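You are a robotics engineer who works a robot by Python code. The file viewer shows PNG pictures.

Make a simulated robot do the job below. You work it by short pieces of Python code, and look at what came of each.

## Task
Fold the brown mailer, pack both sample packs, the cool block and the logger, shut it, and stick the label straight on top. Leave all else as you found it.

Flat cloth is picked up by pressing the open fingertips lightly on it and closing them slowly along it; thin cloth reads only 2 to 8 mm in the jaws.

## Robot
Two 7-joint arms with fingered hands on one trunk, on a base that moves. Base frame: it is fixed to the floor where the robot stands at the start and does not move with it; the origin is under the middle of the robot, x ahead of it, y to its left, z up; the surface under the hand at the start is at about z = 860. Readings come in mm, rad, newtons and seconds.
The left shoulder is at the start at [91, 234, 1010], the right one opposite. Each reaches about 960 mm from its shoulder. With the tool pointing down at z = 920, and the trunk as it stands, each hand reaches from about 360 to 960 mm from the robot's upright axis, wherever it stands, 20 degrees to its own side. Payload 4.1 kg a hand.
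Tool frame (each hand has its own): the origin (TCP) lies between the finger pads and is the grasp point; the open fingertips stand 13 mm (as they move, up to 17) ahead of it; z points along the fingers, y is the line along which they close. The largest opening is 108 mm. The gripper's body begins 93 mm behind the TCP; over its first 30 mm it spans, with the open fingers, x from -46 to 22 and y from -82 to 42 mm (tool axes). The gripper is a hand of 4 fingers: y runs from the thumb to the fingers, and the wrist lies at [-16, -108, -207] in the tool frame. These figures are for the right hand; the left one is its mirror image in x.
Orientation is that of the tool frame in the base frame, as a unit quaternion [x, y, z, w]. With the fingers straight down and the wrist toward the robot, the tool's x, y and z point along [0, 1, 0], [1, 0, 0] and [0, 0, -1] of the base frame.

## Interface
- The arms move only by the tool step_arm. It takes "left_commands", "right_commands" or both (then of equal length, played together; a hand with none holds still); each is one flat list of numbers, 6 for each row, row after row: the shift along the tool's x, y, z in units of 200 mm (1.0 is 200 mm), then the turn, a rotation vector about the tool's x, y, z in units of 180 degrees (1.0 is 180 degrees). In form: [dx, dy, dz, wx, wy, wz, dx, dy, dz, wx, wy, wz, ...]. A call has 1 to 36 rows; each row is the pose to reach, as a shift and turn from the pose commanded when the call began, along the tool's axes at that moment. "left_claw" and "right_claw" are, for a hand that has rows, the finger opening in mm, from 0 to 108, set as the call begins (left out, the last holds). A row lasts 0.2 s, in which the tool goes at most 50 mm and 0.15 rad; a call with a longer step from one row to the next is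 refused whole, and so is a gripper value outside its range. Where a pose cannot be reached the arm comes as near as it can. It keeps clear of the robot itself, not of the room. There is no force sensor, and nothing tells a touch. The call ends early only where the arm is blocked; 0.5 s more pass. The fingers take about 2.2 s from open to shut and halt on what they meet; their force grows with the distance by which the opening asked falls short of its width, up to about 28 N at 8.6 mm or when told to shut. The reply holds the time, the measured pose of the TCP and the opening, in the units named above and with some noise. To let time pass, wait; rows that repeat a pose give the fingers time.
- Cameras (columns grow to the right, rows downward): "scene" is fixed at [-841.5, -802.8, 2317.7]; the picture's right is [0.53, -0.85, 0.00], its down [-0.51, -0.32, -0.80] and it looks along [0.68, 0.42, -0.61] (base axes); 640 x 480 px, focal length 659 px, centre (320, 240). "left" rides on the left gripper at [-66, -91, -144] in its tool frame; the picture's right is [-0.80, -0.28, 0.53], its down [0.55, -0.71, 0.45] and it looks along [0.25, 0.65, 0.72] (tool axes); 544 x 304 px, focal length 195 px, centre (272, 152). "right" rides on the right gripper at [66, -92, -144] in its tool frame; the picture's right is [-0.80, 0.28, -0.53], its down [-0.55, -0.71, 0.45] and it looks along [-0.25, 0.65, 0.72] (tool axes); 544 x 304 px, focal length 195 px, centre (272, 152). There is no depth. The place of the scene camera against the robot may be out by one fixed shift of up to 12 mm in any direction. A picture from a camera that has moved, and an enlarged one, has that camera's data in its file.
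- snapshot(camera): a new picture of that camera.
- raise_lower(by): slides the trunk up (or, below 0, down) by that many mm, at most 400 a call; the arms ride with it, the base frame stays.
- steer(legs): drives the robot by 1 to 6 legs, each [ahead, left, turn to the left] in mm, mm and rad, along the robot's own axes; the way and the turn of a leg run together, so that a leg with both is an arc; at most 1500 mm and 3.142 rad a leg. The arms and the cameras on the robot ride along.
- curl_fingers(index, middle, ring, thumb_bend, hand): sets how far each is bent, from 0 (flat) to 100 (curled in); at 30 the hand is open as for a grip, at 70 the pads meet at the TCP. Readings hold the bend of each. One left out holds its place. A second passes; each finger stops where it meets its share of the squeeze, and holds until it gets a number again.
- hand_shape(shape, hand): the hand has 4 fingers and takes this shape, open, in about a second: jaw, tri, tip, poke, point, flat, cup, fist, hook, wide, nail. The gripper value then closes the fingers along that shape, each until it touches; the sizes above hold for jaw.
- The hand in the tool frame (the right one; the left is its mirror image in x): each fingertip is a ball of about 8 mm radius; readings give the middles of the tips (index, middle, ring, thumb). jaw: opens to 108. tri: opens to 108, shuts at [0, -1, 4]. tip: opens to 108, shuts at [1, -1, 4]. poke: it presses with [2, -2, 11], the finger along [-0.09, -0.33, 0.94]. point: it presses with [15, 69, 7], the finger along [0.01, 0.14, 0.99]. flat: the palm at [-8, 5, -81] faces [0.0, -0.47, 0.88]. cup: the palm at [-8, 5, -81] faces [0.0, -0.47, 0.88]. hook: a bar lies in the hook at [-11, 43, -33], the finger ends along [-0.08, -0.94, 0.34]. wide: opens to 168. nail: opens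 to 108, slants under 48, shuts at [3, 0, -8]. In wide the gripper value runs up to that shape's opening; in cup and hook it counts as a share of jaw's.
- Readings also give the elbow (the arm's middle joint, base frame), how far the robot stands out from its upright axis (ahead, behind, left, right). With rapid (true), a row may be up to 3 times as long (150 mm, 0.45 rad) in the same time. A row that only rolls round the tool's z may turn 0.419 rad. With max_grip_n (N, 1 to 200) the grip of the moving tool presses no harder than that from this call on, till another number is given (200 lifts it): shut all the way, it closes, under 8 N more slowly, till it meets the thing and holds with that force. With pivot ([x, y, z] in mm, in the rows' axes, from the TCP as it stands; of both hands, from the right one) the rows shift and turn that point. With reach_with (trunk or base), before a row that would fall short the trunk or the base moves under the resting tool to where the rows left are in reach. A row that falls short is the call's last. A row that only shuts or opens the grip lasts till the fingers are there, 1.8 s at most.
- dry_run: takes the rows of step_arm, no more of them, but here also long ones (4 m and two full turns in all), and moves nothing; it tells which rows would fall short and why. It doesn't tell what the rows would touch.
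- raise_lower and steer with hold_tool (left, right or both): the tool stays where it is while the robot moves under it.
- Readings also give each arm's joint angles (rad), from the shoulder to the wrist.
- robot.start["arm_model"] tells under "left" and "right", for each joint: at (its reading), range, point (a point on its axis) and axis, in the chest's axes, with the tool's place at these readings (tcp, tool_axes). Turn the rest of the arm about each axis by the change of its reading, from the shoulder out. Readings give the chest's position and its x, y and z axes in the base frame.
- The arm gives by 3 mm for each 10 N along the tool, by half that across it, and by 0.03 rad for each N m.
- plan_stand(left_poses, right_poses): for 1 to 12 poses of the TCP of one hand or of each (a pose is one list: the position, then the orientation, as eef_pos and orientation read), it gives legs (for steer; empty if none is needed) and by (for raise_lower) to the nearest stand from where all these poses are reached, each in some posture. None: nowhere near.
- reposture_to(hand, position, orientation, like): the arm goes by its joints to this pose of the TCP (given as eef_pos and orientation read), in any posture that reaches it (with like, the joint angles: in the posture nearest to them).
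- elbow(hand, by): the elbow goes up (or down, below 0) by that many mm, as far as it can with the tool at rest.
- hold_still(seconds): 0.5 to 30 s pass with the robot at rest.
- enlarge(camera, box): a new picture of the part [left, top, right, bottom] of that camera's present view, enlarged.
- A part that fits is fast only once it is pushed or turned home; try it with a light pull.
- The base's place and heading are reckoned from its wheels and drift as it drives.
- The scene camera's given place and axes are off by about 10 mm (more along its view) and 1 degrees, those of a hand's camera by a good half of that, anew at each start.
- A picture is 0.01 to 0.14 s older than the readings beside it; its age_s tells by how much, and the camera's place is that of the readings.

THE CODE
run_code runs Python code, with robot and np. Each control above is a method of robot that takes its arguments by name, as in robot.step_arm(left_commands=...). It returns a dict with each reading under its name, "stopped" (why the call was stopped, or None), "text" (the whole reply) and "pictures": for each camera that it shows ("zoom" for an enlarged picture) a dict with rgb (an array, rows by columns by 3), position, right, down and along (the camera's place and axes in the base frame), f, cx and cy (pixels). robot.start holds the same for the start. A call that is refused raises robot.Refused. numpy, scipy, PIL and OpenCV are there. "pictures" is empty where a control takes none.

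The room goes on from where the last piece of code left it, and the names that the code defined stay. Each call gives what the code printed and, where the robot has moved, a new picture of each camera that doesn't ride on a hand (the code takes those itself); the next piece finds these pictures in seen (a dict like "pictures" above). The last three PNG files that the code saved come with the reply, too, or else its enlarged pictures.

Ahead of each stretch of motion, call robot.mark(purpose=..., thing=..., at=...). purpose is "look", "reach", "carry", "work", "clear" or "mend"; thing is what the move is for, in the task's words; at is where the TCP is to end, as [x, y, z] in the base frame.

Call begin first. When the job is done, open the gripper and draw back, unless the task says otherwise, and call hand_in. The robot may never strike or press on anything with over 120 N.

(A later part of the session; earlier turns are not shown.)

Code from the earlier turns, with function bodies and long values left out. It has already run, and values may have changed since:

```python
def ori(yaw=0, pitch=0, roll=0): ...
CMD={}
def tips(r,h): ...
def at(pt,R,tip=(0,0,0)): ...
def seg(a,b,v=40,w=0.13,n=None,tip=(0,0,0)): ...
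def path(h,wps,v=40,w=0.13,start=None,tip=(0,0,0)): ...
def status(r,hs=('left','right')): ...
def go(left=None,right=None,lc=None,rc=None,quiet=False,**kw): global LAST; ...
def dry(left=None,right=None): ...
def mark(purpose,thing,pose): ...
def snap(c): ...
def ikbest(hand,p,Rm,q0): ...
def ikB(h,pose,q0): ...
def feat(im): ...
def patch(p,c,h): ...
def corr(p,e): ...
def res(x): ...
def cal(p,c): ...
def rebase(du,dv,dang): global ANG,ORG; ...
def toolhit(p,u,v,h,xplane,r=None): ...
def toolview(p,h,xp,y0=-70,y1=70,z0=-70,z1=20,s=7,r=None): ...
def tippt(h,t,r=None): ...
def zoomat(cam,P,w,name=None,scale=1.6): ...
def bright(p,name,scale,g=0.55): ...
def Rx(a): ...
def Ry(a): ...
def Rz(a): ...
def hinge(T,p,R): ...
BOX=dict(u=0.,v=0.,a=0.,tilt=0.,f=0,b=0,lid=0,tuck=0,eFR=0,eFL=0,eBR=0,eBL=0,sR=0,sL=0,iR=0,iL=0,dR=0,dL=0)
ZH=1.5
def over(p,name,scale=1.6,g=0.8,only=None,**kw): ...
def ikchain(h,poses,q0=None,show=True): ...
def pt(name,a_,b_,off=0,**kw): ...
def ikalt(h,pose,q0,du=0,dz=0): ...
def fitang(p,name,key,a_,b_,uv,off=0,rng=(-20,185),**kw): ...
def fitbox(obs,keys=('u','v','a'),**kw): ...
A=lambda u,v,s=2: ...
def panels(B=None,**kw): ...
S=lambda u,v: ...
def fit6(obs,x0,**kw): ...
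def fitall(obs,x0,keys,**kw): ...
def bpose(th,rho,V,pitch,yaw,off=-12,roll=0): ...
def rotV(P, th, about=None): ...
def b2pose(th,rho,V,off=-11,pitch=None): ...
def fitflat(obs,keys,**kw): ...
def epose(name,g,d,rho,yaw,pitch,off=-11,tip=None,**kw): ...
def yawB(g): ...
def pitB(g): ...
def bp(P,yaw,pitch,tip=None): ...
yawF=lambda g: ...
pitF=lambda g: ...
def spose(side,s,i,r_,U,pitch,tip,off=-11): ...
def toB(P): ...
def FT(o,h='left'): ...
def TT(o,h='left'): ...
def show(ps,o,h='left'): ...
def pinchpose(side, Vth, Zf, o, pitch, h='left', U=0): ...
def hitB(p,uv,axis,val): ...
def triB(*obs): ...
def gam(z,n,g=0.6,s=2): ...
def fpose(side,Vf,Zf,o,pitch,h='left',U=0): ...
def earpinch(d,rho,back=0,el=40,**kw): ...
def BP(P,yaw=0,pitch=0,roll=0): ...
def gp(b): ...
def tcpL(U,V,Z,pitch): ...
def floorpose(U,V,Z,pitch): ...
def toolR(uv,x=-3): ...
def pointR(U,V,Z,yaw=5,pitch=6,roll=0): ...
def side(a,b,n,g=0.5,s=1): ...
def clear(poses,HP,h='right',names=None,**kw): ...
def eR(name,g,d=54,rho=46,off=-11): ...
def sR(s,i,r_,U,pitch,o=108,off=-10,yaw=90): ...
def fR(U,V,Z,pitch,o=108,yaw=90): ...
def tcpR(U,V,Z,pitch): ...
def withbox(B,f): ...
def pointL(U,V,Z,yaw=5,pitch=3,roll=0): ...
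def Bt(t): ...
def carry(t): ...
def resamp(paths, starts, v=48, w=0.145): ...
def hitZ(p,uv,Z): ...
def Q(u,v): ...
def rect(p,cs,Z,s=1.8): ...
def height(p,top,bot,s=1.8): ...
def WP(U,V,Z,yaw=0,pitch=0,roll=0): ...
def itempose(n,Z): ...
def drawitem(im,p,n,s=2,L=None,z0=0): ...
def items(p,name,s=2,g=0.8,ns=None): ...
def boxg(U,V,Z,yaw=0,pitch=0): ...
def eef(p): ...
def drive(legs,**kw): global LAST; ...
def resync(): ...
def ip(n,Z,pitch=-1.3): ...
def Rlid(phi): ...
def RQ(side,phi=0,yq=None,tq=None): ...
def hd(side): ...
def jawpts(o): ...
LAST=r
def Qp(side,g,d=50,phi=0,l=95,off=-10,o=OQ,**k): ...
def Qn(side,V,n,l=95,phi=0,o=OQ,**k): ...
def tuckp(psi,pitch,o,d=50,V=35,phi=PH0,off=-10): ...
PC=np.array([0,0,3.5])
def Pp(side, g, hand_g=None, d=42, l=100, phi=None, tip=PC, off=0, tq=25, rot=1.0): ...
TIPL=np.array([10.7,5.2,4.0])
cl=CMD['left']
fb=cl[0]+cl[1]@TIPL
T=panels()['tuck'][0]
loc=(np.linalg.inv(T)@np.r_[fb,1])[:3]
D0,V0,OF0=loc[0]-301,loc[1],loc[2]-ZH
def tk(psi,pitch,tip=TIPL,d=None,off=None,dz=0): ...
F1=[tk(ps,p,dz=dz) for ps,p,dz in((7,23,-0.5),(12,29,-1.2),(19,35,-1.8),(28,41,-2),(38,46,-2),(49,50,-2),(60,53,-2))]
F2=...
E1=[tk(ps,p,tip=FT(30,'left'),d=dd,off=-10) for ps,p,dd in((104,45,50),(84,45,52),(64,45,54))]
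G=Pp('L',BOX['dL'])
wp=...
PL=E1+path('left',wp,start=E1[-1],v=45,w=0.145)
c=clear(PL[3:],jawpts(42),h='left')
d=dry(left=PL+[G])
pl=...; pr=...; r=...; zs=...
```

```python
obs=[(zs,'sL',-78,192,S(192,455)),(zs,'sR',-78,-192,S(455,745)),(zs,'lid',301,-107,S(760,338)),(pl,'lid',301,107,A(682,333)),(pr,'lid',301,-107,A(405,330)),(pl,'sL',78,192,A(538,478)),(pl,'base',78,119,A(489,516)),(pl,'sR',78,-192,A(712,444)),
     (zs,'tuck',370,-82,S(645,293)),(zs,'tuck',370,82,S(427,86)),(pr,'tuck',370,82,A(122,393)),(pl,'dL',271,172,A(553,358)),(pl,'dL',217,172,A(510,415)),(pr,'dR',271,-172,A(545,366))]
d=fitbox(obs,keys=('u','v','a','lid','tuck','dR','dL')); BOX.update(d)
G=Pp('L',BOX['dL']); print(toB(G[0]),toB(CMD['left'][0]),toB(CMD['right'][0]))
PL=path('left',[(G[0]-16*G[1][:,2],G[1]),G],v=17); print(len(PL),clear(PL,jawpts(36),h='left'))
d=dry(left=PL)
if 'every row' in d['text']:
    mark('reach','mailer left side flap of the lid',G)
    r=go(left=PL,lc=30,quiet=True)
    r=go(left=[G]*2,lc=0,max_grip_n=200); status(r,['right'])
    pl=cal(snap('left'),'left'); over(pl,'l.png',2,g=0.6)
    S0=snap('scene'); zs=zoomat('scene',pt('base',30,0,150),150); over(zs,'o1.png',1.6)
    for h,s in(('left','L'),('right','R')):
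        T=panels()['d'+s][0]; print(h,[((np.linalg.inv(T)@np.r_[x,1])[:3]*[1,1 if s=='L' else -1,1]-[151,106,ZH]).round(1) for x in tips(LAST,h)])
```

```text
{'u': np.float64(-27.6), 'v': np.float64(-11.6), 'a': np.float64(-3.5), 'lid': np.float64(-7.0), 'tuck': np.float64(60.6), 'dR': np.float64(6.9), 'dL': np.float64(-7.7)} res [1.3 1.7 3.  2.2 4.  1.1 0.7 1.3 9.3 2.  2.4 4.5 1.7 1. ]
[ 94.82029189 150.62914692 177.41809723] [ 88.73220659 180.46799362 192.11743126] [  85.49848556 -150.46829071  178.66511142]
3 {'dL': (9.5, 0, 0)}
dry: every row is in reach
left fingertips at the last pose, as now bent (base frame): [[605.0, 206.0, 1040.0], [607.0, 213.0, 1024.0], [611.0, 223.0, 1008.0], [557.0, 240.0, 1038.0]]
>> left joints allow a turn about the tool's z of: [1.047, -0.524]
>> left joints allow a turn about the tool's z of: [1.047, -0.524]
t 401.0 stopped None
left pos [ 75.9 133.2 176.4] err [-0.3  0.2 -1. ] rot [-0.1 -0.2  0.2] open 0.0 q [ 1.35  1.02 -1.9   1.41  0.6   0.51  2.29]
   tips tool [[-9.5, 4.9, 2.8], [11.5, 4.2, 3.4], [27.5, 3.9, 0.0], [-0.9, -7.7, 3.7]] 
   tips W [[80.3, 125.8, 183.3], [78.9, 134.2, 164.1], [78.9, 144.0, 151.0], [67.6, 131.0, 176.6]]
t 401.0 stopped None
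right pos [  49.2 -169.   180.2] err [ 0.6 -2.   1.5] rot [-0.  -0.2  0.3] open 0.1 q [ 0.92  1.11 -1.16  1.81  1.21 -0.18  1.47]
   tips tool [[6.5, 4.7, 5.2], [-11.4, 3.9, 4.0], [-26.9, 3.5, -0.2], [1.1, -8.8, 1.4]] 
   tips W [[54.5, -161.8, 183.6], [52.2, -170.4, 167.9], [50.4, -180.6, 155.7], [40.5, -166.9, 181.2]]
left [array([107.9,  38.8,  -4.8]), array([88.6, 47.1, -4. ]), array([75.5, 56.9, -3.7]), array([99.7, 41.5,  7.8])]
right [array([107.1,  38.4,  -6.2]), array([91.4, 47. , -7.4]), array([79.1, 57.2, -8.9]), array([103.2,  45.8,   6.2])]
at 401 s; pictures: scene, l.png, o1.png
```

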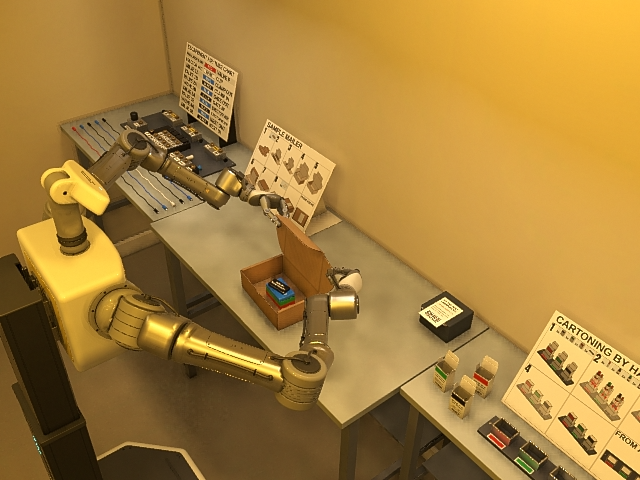

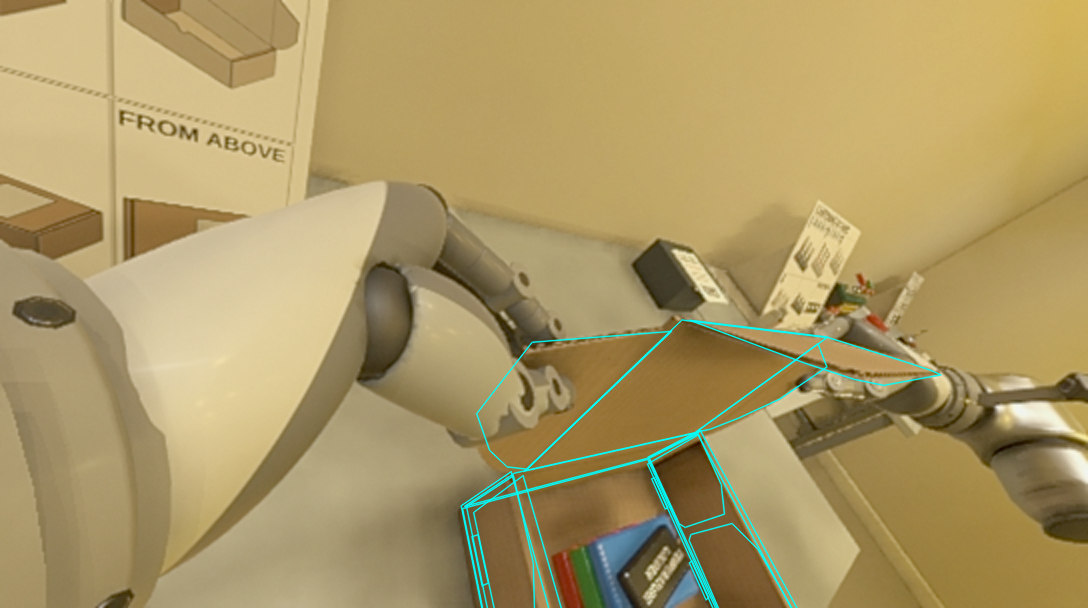

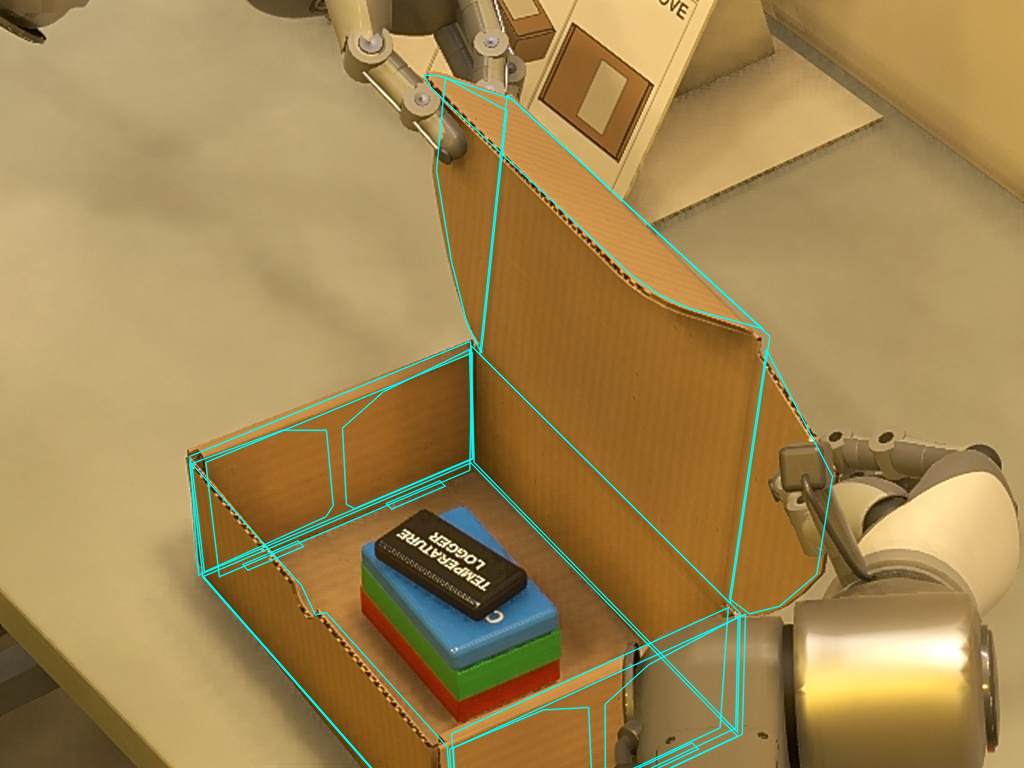

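```python
PHA=-6.0; BOX.update(lid=PHA,dR=5,dL=-6,u=BOX['u']-1)
LOC={}
for h,s in(('left','L'),('right','R')):
    T=panels()['d'+s][0]; x=CMD[h][0]+CMD[h][1]@PC; LOC[s]=(np.linalg.inv(T)@np.r_[x,1])[:3]*[1,1 if s=='L' else -1,1]-[151,106,ZH]
print(LOC)
def RH(s,hg,tq=25,ph=-5): 
    k=-1 if s=='R' else 1; return Rlid(ph)@ori(BOX['a']+k*hg,0,-k*(90-tq))
def FP(s,g,hg,phi,l,d,off,tip,**k):
    sg=-1 if s=='R' else 1
    return at(pt('d'+s,151+l,sg*(106+d),off,lid=phi,**{'d'+s:g}),RH(s,hg,**k),tip)
K={'L':[(-1,0),(6,8),(13,16),(21,24),(30,32),(41,40),(53,47)],'R':[(6,4),(9,10),(14,17),(21,24),(30,32),(41,40),(53,47)]}
cmp_=[0,0.3,0.7,1,1,1,1]
P1={s:[FP(s,g,hg,PHA,LOC[s][0],LOC[s][1]-c,LOC[s][2]*(1-i/6),PC) for i,((g,hg),c) in enumerate(zip(K[s],cmp_))] for s in 'LR'}
def IX(s,o): return np.array([9 if s=='R' else -9,7.5+o/2,4.3])
K2=[(58,47,-6,0,39,-7),(66,47,-5,10,39,-9),(75,46,-4,20,40,-10),(84,44,-2,30,40,-10),(92,42,0,40,41,-10),(98,40,3,50,42,-10),(100,38,7,56,42,-10)]
P2={s:[FP(s,g,hg,ph,107,d,off,IX(s,o)) for g,hg,ph,o,d,off in K2] for s in 'LR'}
K3=[(101,37,13),(101,36,20),(101,35,27),(101,35,34),(100,35,41),(99,35,47)]
P3={s:[FP(s,g,hg,ph,107,42,-10,IX(s,56)) for g,hg,ph in K3] for s in 'LR'}
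for s in 'LR':
    h=hd(s)
    for p,(g,hg,ph,o,d,off) in list(zip(P2[s],K2))[::2]: print(s,g,ph,clear([p],jawpts(o),h=h,lid=ph,dL=g,dR=g))
    for p,(g,hg,ph) in list(zip(P3[s],K3))[1::2]: print(s,g,ph,clear([p],jawpts(56),h=h,lid=ph,dL=g,dR=g))
    ikchain(h,[P1[s][3],P1[s][-1],P2[s][3],P2[s][-1],P3[s][2],P3[s][-1]])
print('wrists',[(np.round((a[0]+a[1]@[16,-108,-207])-(b[0]+b[1]@[-16,-108,-207]))) for a,b in((P1['L'][-1],P1['R'][-1]),(P2['L'][3],P2['R'][3]))],'cams',np.round((P2['L'][2][0]+P2['L'][2][1]@[-66,-92,-144])-(P2['R'][2][0]+P2['R'][2][1]@[66,-92,-144])))
d=dry(left=P1['L']+P2['L']+P3['L'],right=P1['R']+P2['R']+P3['R'])
```

```text
{'L': array([99.96669606, 42.30179091, -4.01111434]), 'R': array([100.2532434 ,  41.03771022,  -3.07375124])}
L 58 -6 {'dL': (-4.7, 0, 9)}
L 75 -4 {'dL': (0.1, 0, 0)}
L 92 0 {'dL': (0.2, 0, 0)}
L 100 7 {'dL': (0.2, 0, 0)}
L 101 20 {'dL': (0.2, 0, 0)}
L 101 34 {'dL': (0.2, 0, 0), 'sL': (23.8, 0, 2)}
L 99 47 {'eFL': (7.9, 0, 2), 'dL': (0.2, 0, 0), 'sL': (3.2, 0, 2), 'iL': (9.5, 0, 2)}
   [ 53. 132. 180.] e0 margin 0.35 j7 [ 0.85  1.09 -1.21  1.86  0.07 -0.44  2.65]
   [ 31. 119. 182.] e0 margin 0.35 j7 [ 0.7   0.87 -1.03  2.06 -0.05 -1.16  2.65]
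   [ -3.  98. 181.] e0 margin 0.35 j7 [ 0.68  0.87 -1.05  2.15 -0.09 -1.18  2.65]
   [-37.  83. 175.] e0 margin 0.30 j4 [ 0.65  0.91 -1.09  2.21 -0.11 -1.11  2.65]
   [-68.  86. 149.] e0 margin 0.28 j4 [ 0.56  0.93 -1.1   2.24 -0.2  -1.03  2.65]
   [-89.  88. 115.] e0 margin 0.30 j4 [ 0.45  0.9  -1.09  2.21 -0.3  -0.99  2.65]
R 58 -6 {'dR': (-4.7, 0, 9)}
R 75 -4 {'dR': (0.1, 0, 0)}
R 92 0 {'dR': (0.2, 0, 0)}
R 100 7 {'dR': (0.2, 0, 0)}
R 101 20 {'dR': (0.2, 0, 0)}
R 101 34 {'dR': (0.2, 0, 0), 'sR': (23.8, 0, 2)}
R 99 47 {'eFR': (7.9, 0, 2), 'dR': (0.2, 0, 0), 'sR': (3.2, 0, 2), 'iR': (9.5, 0, 2)}
   [  35. -163.  180.] e0 margin 0.52 j4 [ 0.52  0.81 -0.69  1.99  0.29 -0.79  2.09]
   [  16. -148.  182.] e0 margin 0.44 j4 [ 0.49  0.57 -0.72  2.07 -0.16 -1.31  2.32]
   [ -17. -124.  181.] e0 margin 0.36 j4 [ 0.46  0.55 -0.76  2.15 -0.19 -1.34  2.31]
   [ -48. -104.  175.] e0 margin 0.30 j4 [ 0.34  0.44 -0.67  2.22 -0.18 -1.28  2.09]
   [ -80. -103.  149.] e0 margin 0.25 j4 [ 0.22  0.43 -0.67  2.26 -0.2  -1.2   2.03]
   [-100. -104.  115.] e0 margin 0.28 j4 [ 0.15  0.48 -0.74  2.24 -0.29 -1.11  2.13]
wrists [array([ 22., 373.,  -0.]), array([ 21., 351.,  -0.])] cams [ 15. 249.   0.]
dry: every row is in reach
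left fingertips at the last pose, as now bent (base frame): [[419.0, 234.0, 982.0], [417.0, 242.0, 964.0], [413.0, 253.0, 950.0], [406.0, 236.0, 974.0]]
right fingertips at the last pose, as now bent (base frame): [[346.0, 64.0, 985.0], [335.0, 60.0, 965.0], [325.0, 55.0, 952.0], [333.0, 72.0, 977.0]]
at 401 s; pictures: scene
```

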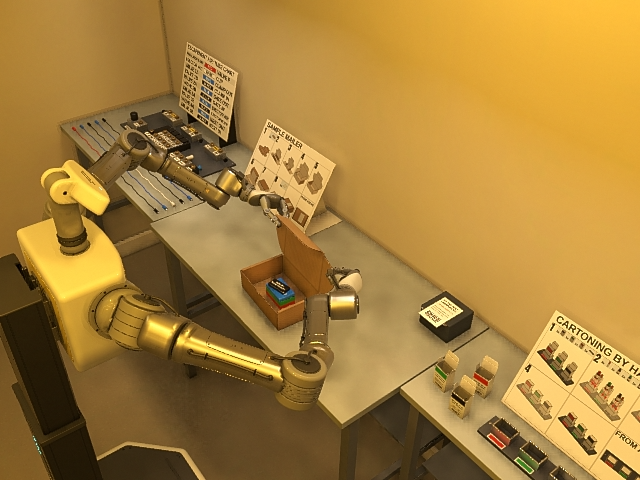

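```python
mark('work','mailer side flaps of the lid',P1['R'][-1])
r=go(left=P1['L'],right=P1['R'])
BOX.update(dL=53,dR=53)
pr=cal(snap('right'),'right'); over(pr,'r.png',2,g=0.7)
pl=cal(snap('left'),'left'); over(pl,'l.png',2,g=0.6)
S0=snap('scene'); zs=zoomat('scene',pt('base',30,0,150),150); over(zs,'o1.png',1.6)
```

```text
>> left joints allow a turn about the tool's z of: [1.047, -1.396]
>> right joints allow a turn about the tool's z of: [1.222, -6.109]
t 403.3 stopped None
left pos [ 29.9 122.2 180.6] err [-1.   3.4 -1.3] rot [0.2 0.2 0.5] open 0.0 q [ 0.59  0.77 -0.86  2.07 -0.06 -1.18  2.48]
   tips tool [[-12.9, 3.9, 4.3], [10.2, 4.9, 3.7], [26.8, 5.3, 1.0], [-0.4, -8.0, 2.4]] 
   tips W [[40.0, 118.1, 189.6], [31.7, 126.4, 169.6], [24.2, 133.6, 156.4], [25.7, 115.0, 180.3]]
right pos [  15.3 -152.1  184.6] err [-0.4 -4.4  2.5] rot [-0.  -0.2 -0.1] open 0.1 q [ 0.48  0.55 -0.69  2.09 -0.17 -1.32  2.29]
   tips tool [[8.9, 3.7, 5.8], [-8.9, 4.4, 3.5], [-27.7, 3.6, -0.5], [1.1, -8.8, 1.4]] 
   tips W [[25.0, -149.2, 189.4], [16.8, -155.8, 174.9], [6.1, -162.4, 160.3], [11.1, -144.2, 185.4]]
at 404 s; pictures: scene, r.png, l.png, o1.png
```

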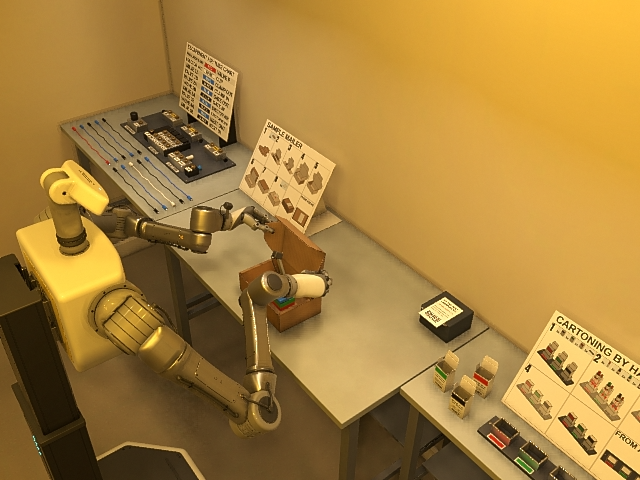

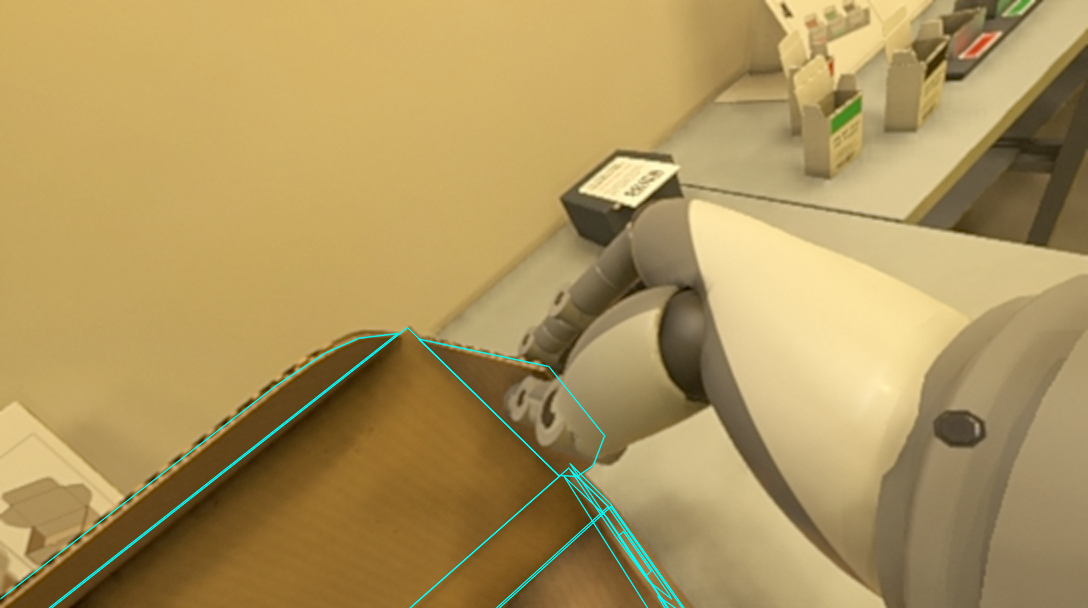

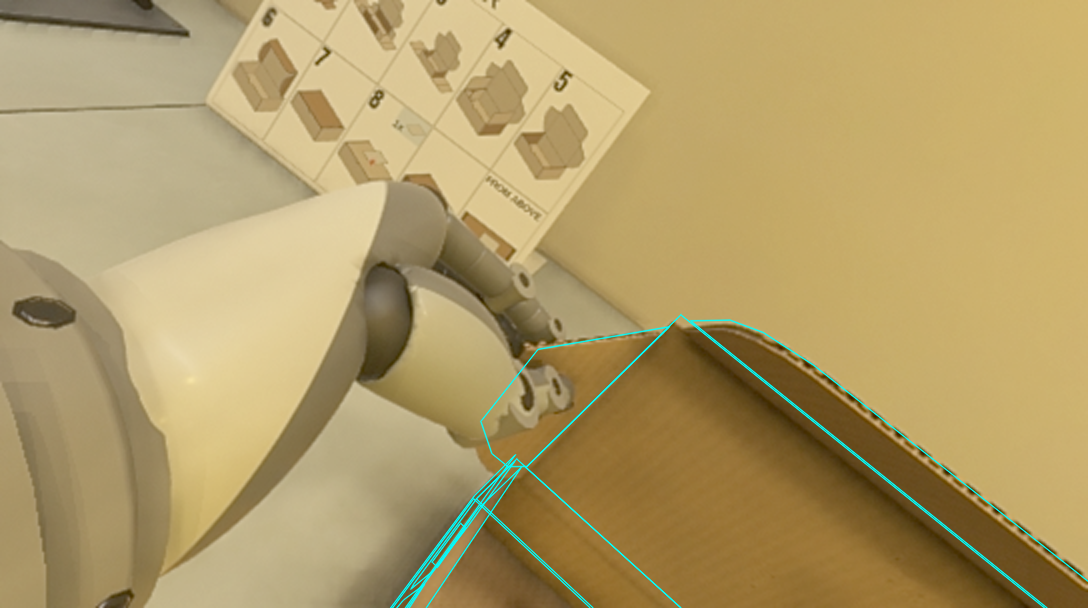

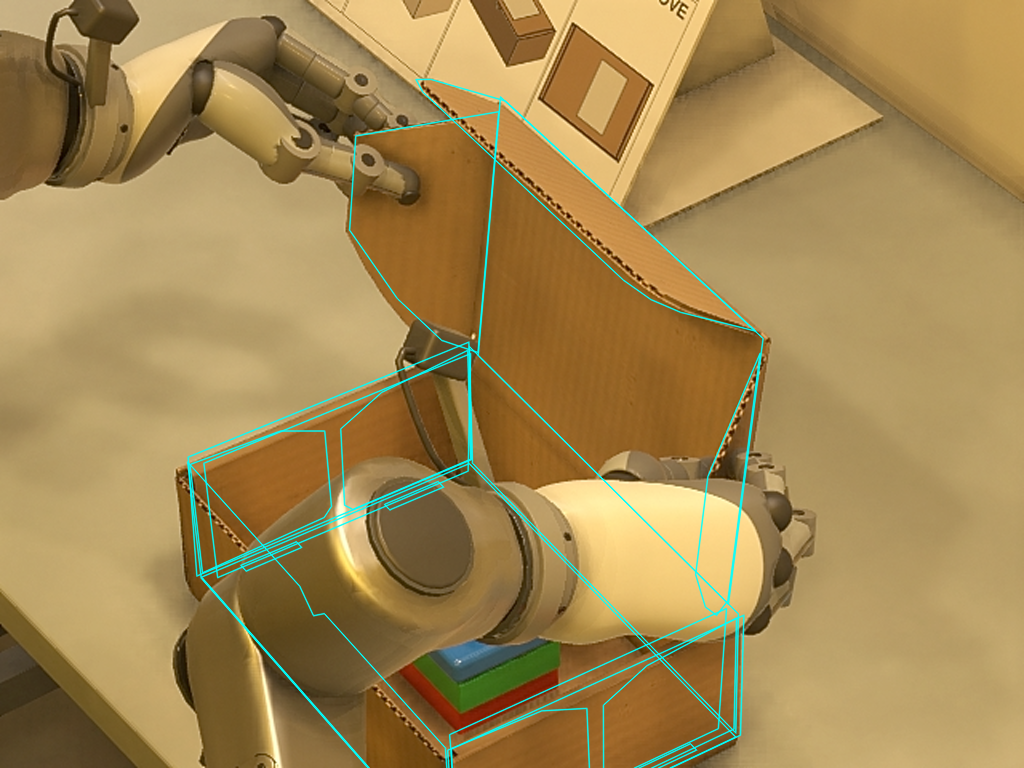

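```python
BOX.update(u=BOX['u']-4.5)
K2=[(58,47,-8,0,39,-7),(66,47,-7,10,39,-9),(76,46,-6,20,40,-10),(86,44,-4,30,40,-10),(95,42,-2,40,41,-10),(102,40,1,50,42,-10),(106,38,4,56,42,-10)]
def bias(p,s): return (p[0]+([0,2,-1] if s=='R' else [0,0,1]),p[1])
P2={s:[bias(FP(s,g,hg,ph,109,d,off,IX(s,o)),s) for g,hg,ph,o,d,off in K2] for s in 'LR'}
mark('work','mailer side flaps of the lid',P2['R'][-1])
r=go(left=P2['L'],right=P2['R'],lc=56,rc=56)
BOX.update(dL=100,dR=100,lid=4)
pr=cal(snap('right'),'right'); over(pr,'r.png',2,g=0.7)
pl=cal(snap('left'),'left'); over(pl,'l.png',2,g=0.6)
S0=snap('scene'); zs=zoomat('scene',pt('base',30,0,150),150); over(zs,'o1.png',1.6)
for h,s in(('left','L'),('right','R')):
    T=panels()['d'+s][0]; print(h,[((np.linalg.inv(T)@np.r_[x,1])[:3]*[1,1 if s=='L' else -1,1]-[151,106,ZH]).round(1) for x in tips(LAST,h)])
```

```text
>> left joints allow a turn about the tool's z of: [6.283, -1.222]
>> right joints allow a turn about the tool's z of: [1.222, -6.109]
t 405.8 stopped None
left pos [-37.   77.3 180.8] err [-0.6 -0.6  0.2] rot [ 0.3 -0.2  0.2] open 55.1 q [ 0.53  0.78 -0.91  2.22 -0.08 -1.16  2.44]
   tips tool [[-8.8, 35.2, 4.5], [10.2, 36.3, 3.8], [27.6, 44.0, -1.4], [3.4, -35.6, 2.7]] 
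   tips W [[-3.3, 91.0, 184.2], [-8.7, 98.9, 167.8], [-10.4, 113.3, 154.4], [-65.9, 56.2, 178.8]]
right pos [-48.5 -99.3 181.1] err [-1.4 -1.1  2.5] rot [-0.1 -0.3 -0.1] open 58.8 q [ 0.41  0.54 -0.78  2.23 -0.18 -1.31  2.25]
   tips tool [[8.8, 39.2, 4.5], [-10.3, 39.2, 3.9], [-28.2, 37.4, 0.2], [-4.6, -36.9, 3.5]] 
   tips W [[-13.7, -119.5, 184.2], [-20.8, -125.8, 167.7], [-30.5, -132.8, 153.8], [-75.7, -73.9, 177.8]]
left [array([110.2,  43.8,  -4.9]), array([ 94.3,  49.5, -13.6]), array([ 81.1,  50.5, -28.3]), array([109.2, 110.3,  22.4])]
right [array([110.1,  41.1,  -6.7]), array([ 94.1,  47.7, -14.8]), array([ 80.9,  56.6, -24. ]), array([108.4, 112.4,  23.1])]
at 406 s; pictures: scene, r.png, l.png, o1.png
```

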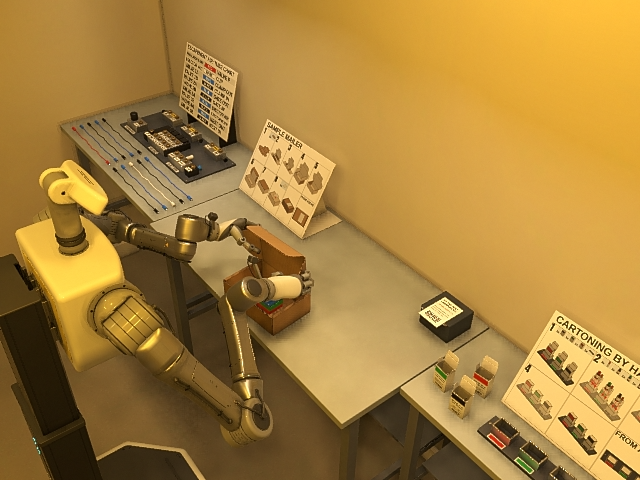

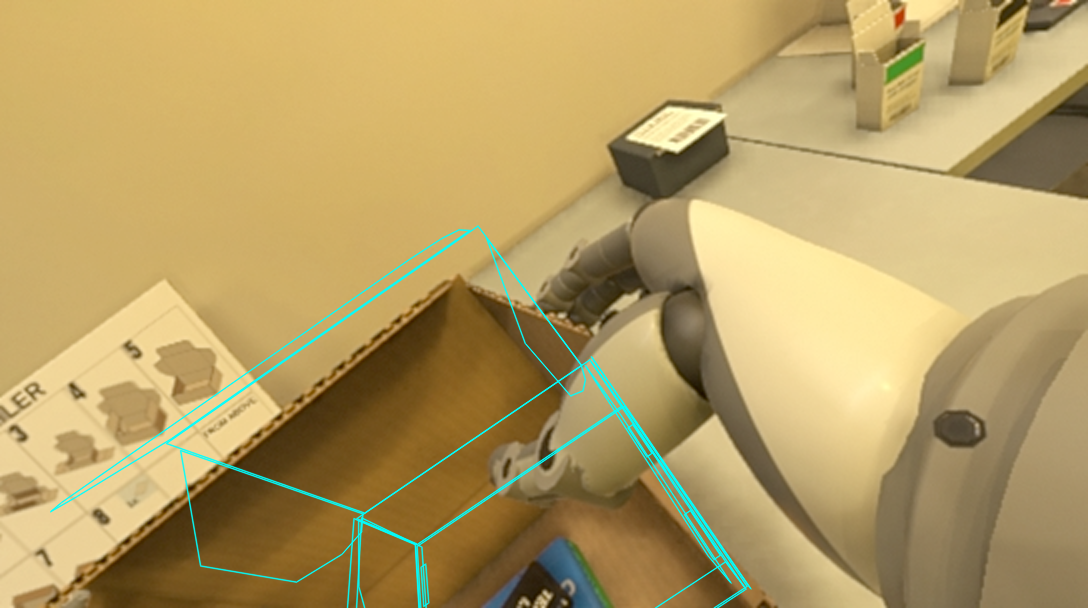

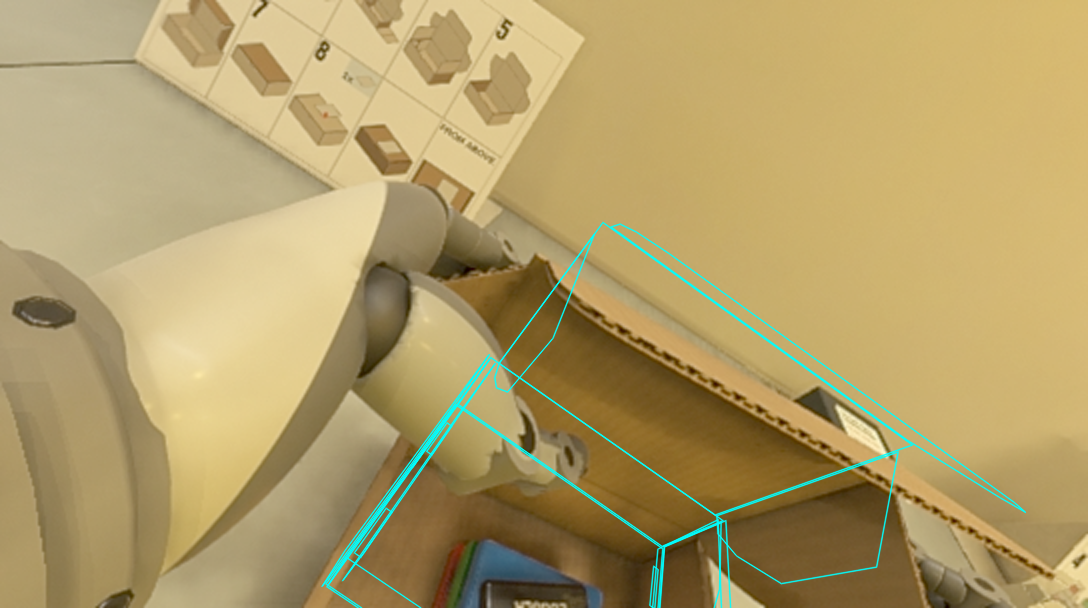

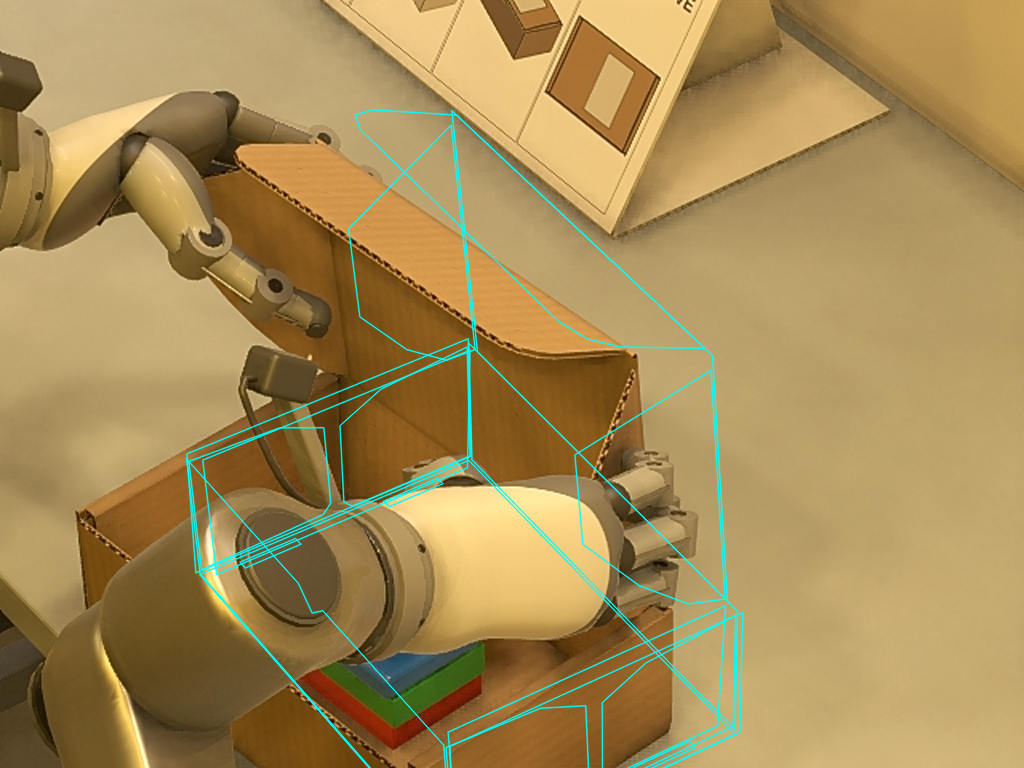

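```python
obs=[(zs,'sL',-78,192,S(80,512)),(zs,'sL',78,192,S(339,378)),(zs,'lid',301,-107,S(636,355)),(zs,'lid',301,107,S(325,146)),(pl,'lid',301,107,A(537,257)),(pr,'lid',301,-107,A(458,276)),(zs,'base',78,-119,S(673,730)),(zs,'sR',78,-192,S(674,607)),
     (zs,'tuck',370,-82,S(520,354)),(zs,'tuck',370,82,S(236,156)),(pl,'dR',271,-172,A(920,598))]
BOX.update(u=-78,v=-12,a=-1,dL=55,dR=55)
d=fitbox(obs[:-1],keys=('u','v','a','lid','tuck')); BOX.update(d)
zl=zoomat('right',pt('dL',251,140),200); over(zl,'z1.png',2,g=0.6)
zr=zoomat('left',pt('dR',251,-140),200); over(zr,'z2.png',2,g=0.6)
S0=snap('scene'); zs=zoomat('scene',pt('base',30,0,120),150); over(zs,'o1.png',1.6)
for h,s in(('left','L'),('right','R')):
    T=panels()['d'+s][0]; print(h,[((np.linalg.inv(T)@np.r_[x,1])[:3]*[1,1 if s=='L' else -1,1]-[151,106,ZH]).round(1) for x in tips(LAST,h)],[toB(x).round() for x in tips(LAST,h)])
```

```text
{'u': np.float64(-76.6), 'v': np.float64(-5.7), 'a': np.float64(6.8), 'lid': np.float64(3.6), 'tuck': np.float64(59.5)} res [ 3.3  3.7  1.9  4.1  3.6  6.5  1.3  0.7 12.7  6.8]
left [array([105.9, -23.4,   7.3]), array([ 89.8, -14. ,   3.6]), array([76.5, -4.9, -7.9]), array([104.9,  15.5,  67.7])] [array([ 84.,  87., 184.]), array([ 80.,  96., 168.]), array([ 80., 110., 154.]), array([ 18.,  60., 179.])]
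right [array([108.3,  24.2,   0.4]), array([92.3, 34.6,  1. ]), array([79.1, 47.3,  2.8]), array([105.5,  40.4,  75.9])] [array([  49., -120.,  184.]), array([  41., -126.,  168.]), array([  31., -132.,  154.]), array([ -7., -68., 178.])]
at 406 s; pictures: z1.png, z2.png, o1.png
```

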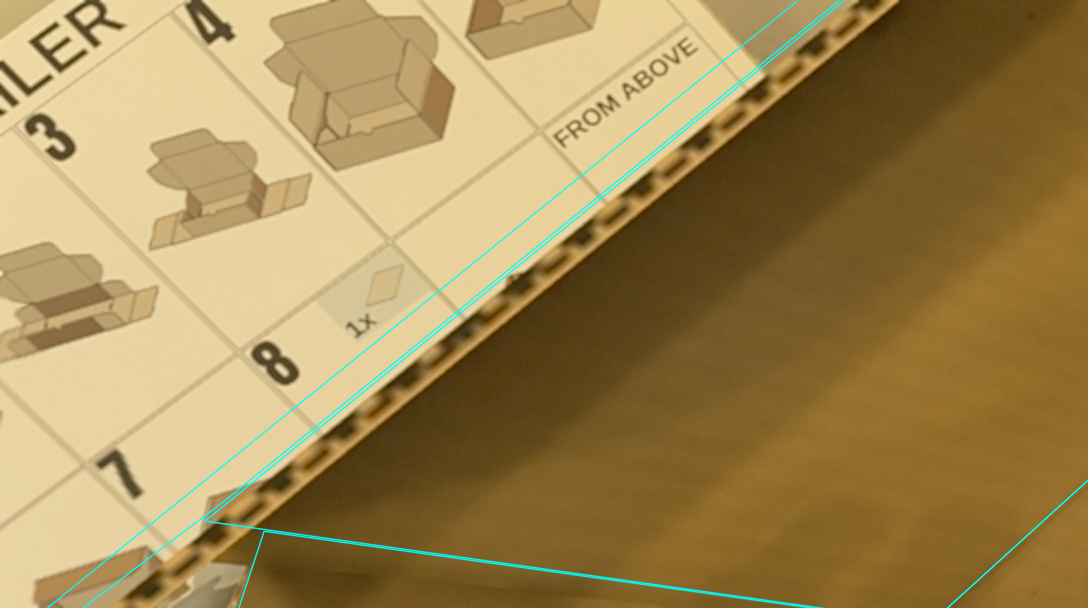

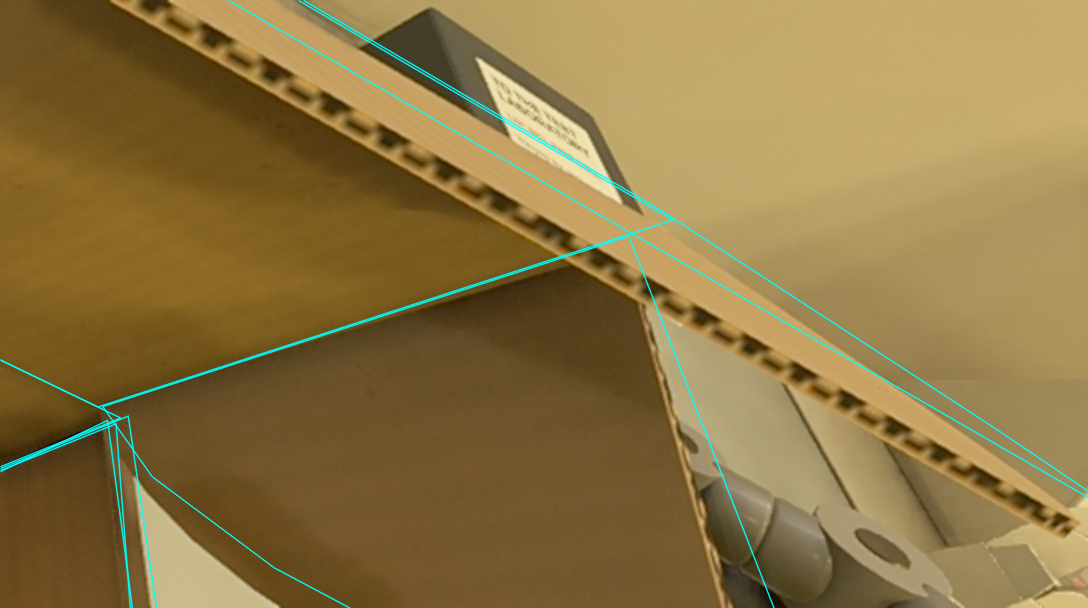

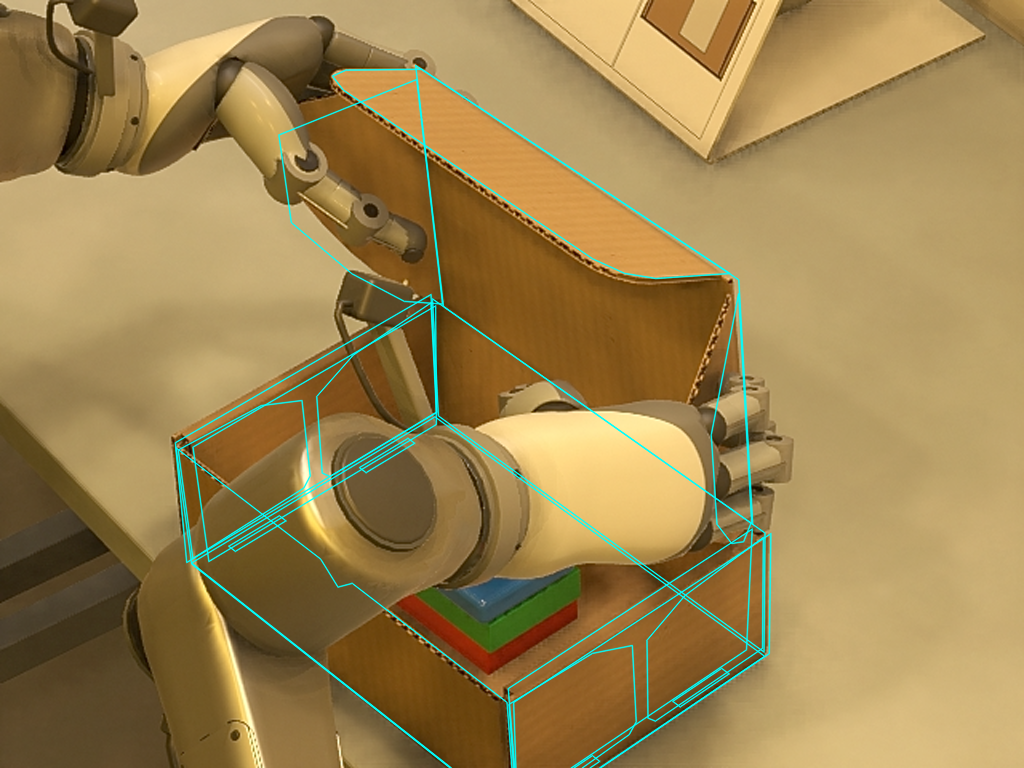

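```python
BOX.update(dL=22,dR=30,lid=2)
GL=FP('L',22,22,2,100,44,0,PC,ph=0); GR=FP('R',30,32,2,100,44,0,PC,ph=0)
print(toB(CMD['left'][0]).round(),toB(GL[0]).round(),toB(CMD['right'][0]).round(),toB(GR[0]).round())
PL=seg(CMD['left'],GL,n=5); PR=seg(CMD['right'],GR,n=5)
print(clear(PL[1:],jawpts(56),h='left'),clear(PR[2:],jawpts(56)))
d=dry(left=PL,right=PR)
if 'every row' in d['text']:
    mark('mend','mailer side flaps of the lid',GR)
    r=go(left=PL,right=PR)
    pr=cal(snap('right'),'right'); over(pr,'r.png',2,g=0.7)
    pl=cal(snap('left'),'left'); over(pl,'l.png',2,g=0.6)
    S0=snap('scene'); zs=zoomat('scene',pt('base',30,0,120),150); over(zs,'o1.png',1.6)
```

```text
[ 50.  78. 181.] [ 55. 150. 178.] [ 18. -95. 179.] [  49. -147.  178.]
{'lid': (7.1, 0, 0), 'dL': (3.6, 0, 2)} {'dR': (0.6, 0, 2)}
dry: every row is in reach
left fingertips at the last pose, as now bent (base frame): [[516.0, 280.0, 1044.0], [515.0, 288.0, 1027.0], [521.0, 301.0, 1013.0], [445.0, 275.0, 1034.0]]
right fingertips at the last pose, as now bent (base frame): [[439.0, -30.0, 1046.0], [434.0, -35.0, 1028.0], [424.0, -42.0, 1014.0], [381.0, 20.0, 1034.0]]
>> left joints allow a turn about the tool's z of: [6.283, -1.571]
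>> right joints allow a turn about the tool's z of: [1.745, -6.283]
t 407.4 stopped None
left pos [-39.  150.1 179.3] err [0.5 0.3 1. ] rot [ 0.1 -0.1 -0. ] open 56.3 q [ 0.37  0.98 -0.79  2.19 -0.09 -0.77  2.43]
   tips tool [[-9.6, 36.7, 4.1], [10.2, 36.3, 3.8], [27.7, 35.7, 0.0], [3.4, -35.6, 2.7]] 
   tips W [[-3.1, 161.0, 186.3], [-7.5, 168.4, 168.5], [-13.2, 177.6, 154.3], [-69.7, 132.2, 175.0]]
right pos [ -10.3 -147.5  178.9] err [ 0.3 -1.3  0.8] rot [ 0.1  0.1 -0. ] open 56.3 q [ 0.41  0.8  -0.68  2.1   0.13 -0.75  2.11]
   tips tool [[9.4, 36.0, 4.5], [-10.3, 35.1, 3.7], [-26.7, 37.7, -0.8], [-4.3, -35.9, 3.9]] 
   tips W [[25.8, -155.6, 185.4], [21.0, -163.4, 167.9], [18.7, -174.4, 154.9], [-42.0, -130.6, 173.5]]
at 407 s; pictures: scene, r.png, l.png, o1.png
```

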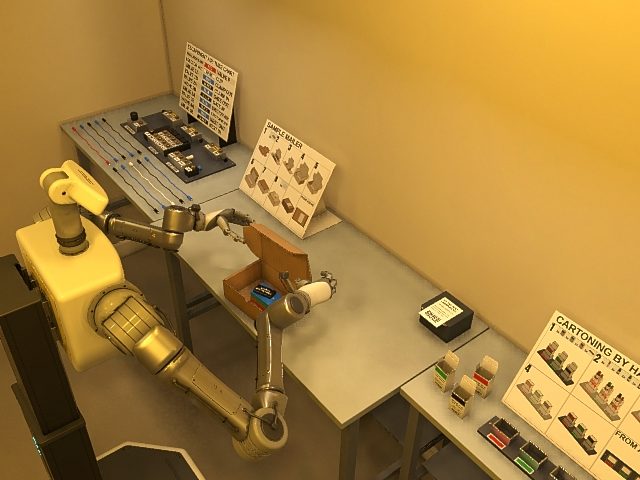

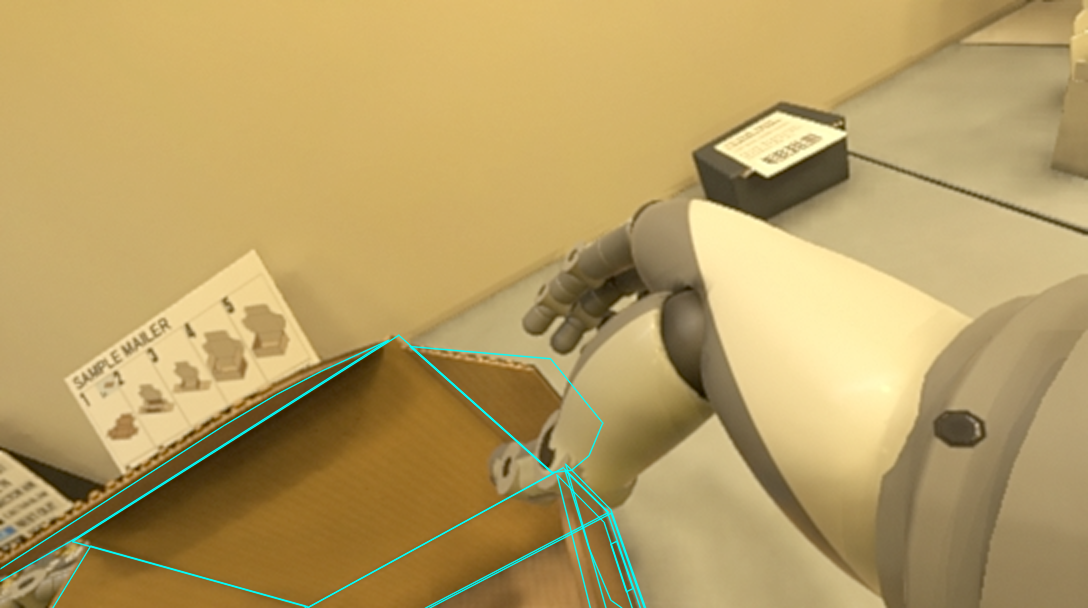

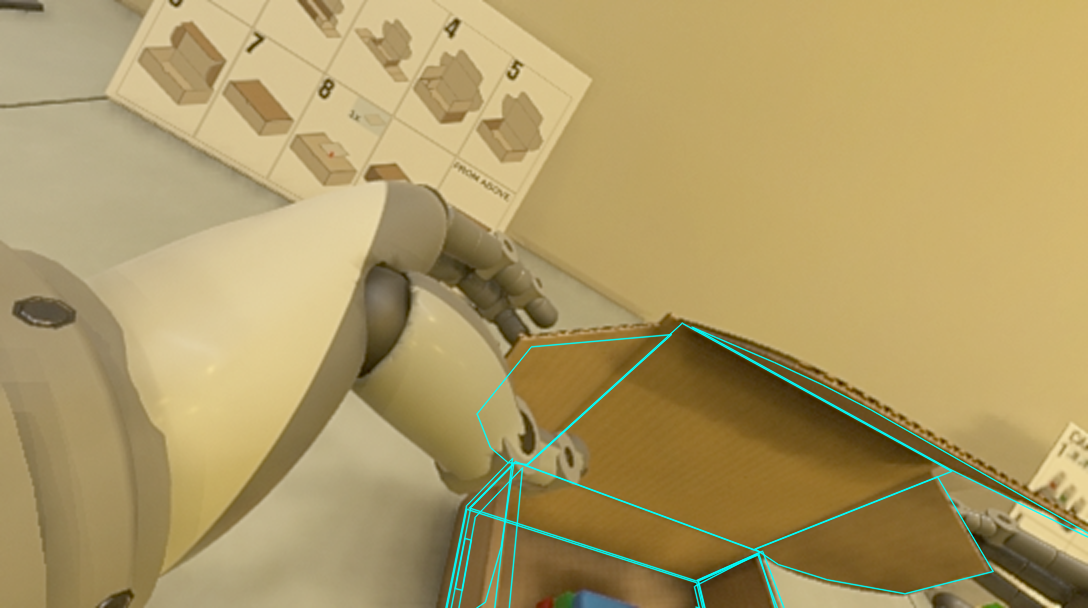

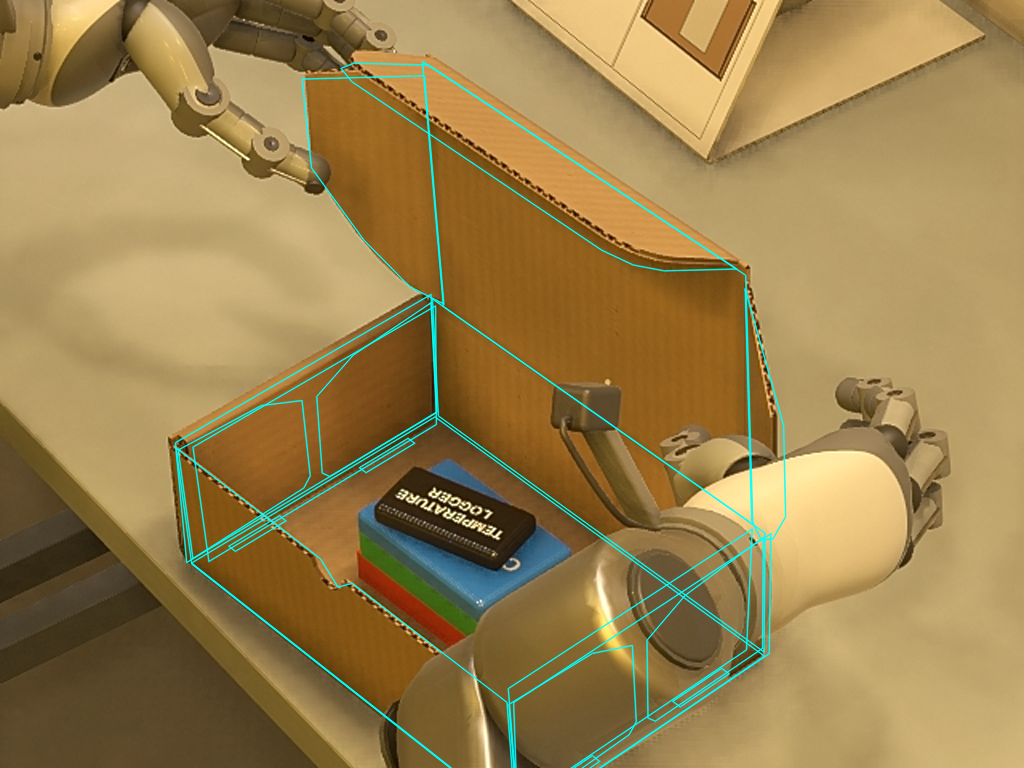

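```python
obs=[(zs,'sL',-78,192,S(171,440)),(zs,'sL',78,192,S(430,296)),(zs,'lid',301,-107,S(748,266)),(zs,'lid',301,107,S(428,58)),(pl,'lid',301,107,A(667,315)),(pr,'lid',301,-107,A(400,337)),(pl,'sL',78,192,A(507,461)),(pl,'base',78,119,A(459,510)),
     (zs,'tuck',370,-82,S(634,252)),(zs,'tuck',370,82,S(352,60)),(pl,'dL',271,172,A(522,336)),(zs,'dL',271,172,S(304,75)),(pr,'dR',271,-172,A(533,368)),(zs,'dR',271,-172,S(775,412))]
d=fitbox(obs,keys=('u','v','a','lid','tuck','dL','dR')); BOX.update(d)
ph=float(BOX['lid'])
GL=FP('L',BOX['dL'],BOX['dL']+3,ph,100,42,1,PC,ph=0); GR=bias(FP('R',BOX['dR'],BOX['dR'],ph,100,42,-1,PC,ph=0),'R')
print((GL[0]-CMD['left'][0]).round(1),(GR[0]-CMD['right'][0]).round(1))
mark('mend','mailer side flaps of the lid',GR)
r=go(left=seg(CMD['left'],GL,n=2)+[GL]*5,right=seg(CMD['right'],GR,n=2)+[GR]*5,lc=0,rc=0,max_grip_n=20)
pr=cal(snap('right'),'right'); over(pr,'r.png',2,g=0.7)
pl=cal(snap('left'),'left'); over(pl,'l.png',2,g=0.6)
S0=snap('scene'); zs=zoomat('scene',pt('base',30,0,120),150); over(zs,'o1.png',1.6)
for h,s in(('left','L'),('right','R')):
    T=panels()['d'+s][0]; print(h,[((np.linalg.inv(T)@np.r_[x,1])[:3]*[1,1 if s=='L' else -1,1]-[151,106,ZH]).round(1) for x in tips(LAST,h)])
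```

```text
{'u': np.float64(-77.6), 'v': np.float64(-4.0), 'a': np.float64(7.6), 'lid': np.float64(-0.9), 'tuck': np.float64(59.8), 'dL': np.float64(20.5), 'dR': np.float64(36.4)} res [ 2.6  2.5  1.9  2.2  3.6  4.2  1.9  2.5 11.3  5.8  2.3  1.8  1.7  1.5]
[2.9 1.1 0.9] [3.2 8.7 0.2]
>> left joints allow a turn about the tool's z of: [6.283, -1.571]
>> right joints allow a turn about the tool's z of: [1.745, -6.283]
t 410.0 stopped None
left pos [-37.  149.5 178.1] err [-0.5 -1.5 -1.1] rot [ 0.1 -0.1 -0.1] open 2.9 q [ 0.38  0.97 -0.8   2.2  -0.12 -0.83  2.46]
   tips tool [[-9.2, 4.9, 2.8], [10.4, 5.1, 3.6], [28.3, 4.0, -0.2], [-1.3, -9.8, 2.0]] 
   tips W [[-29.5, 146.5, 185.3], [-33.2, 153.1, 167.2], [-39.8, 162.0, 152.5], [-44.2, 142.4, 178.4]]
right pos [  -7.8 -138.6  179.5] err [-0.5 -1.1  1.2] rot [0.2 0.2 0.2] open 0.1 q [ 0.41  0.74 -0.68  2.11  0.06 -0.84  2.14]
   tips tool [[7.8, 4.7, 4.0], [-10.4, 6.3, 3.5], [-28.1, 5.0, 0.7], [0.8, -10.6, 3.1]] 
   tips W [[-0.4, -134.7, 184.9], [-2.9, -142.6, 168.6], [-8.9, -150.7, 153.7], [-15.6, -130.7, 179.0]]
left [array([107.6,  37.9,  -2.8]), array([89.5, 45.4, -2.9]), array([74.8, 56.3, -1.4]), array([100.6,  41.2,  12. ])]
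right [array([107.1,  37.7,  -4.7]), array([90.8, 45.7, -6.4]), array([75.8, 55.6, -5.3]), array([101.1,  41.5,  10.5])]
at 410 s; pictures: scene, r.png, l.png, o1.png
```

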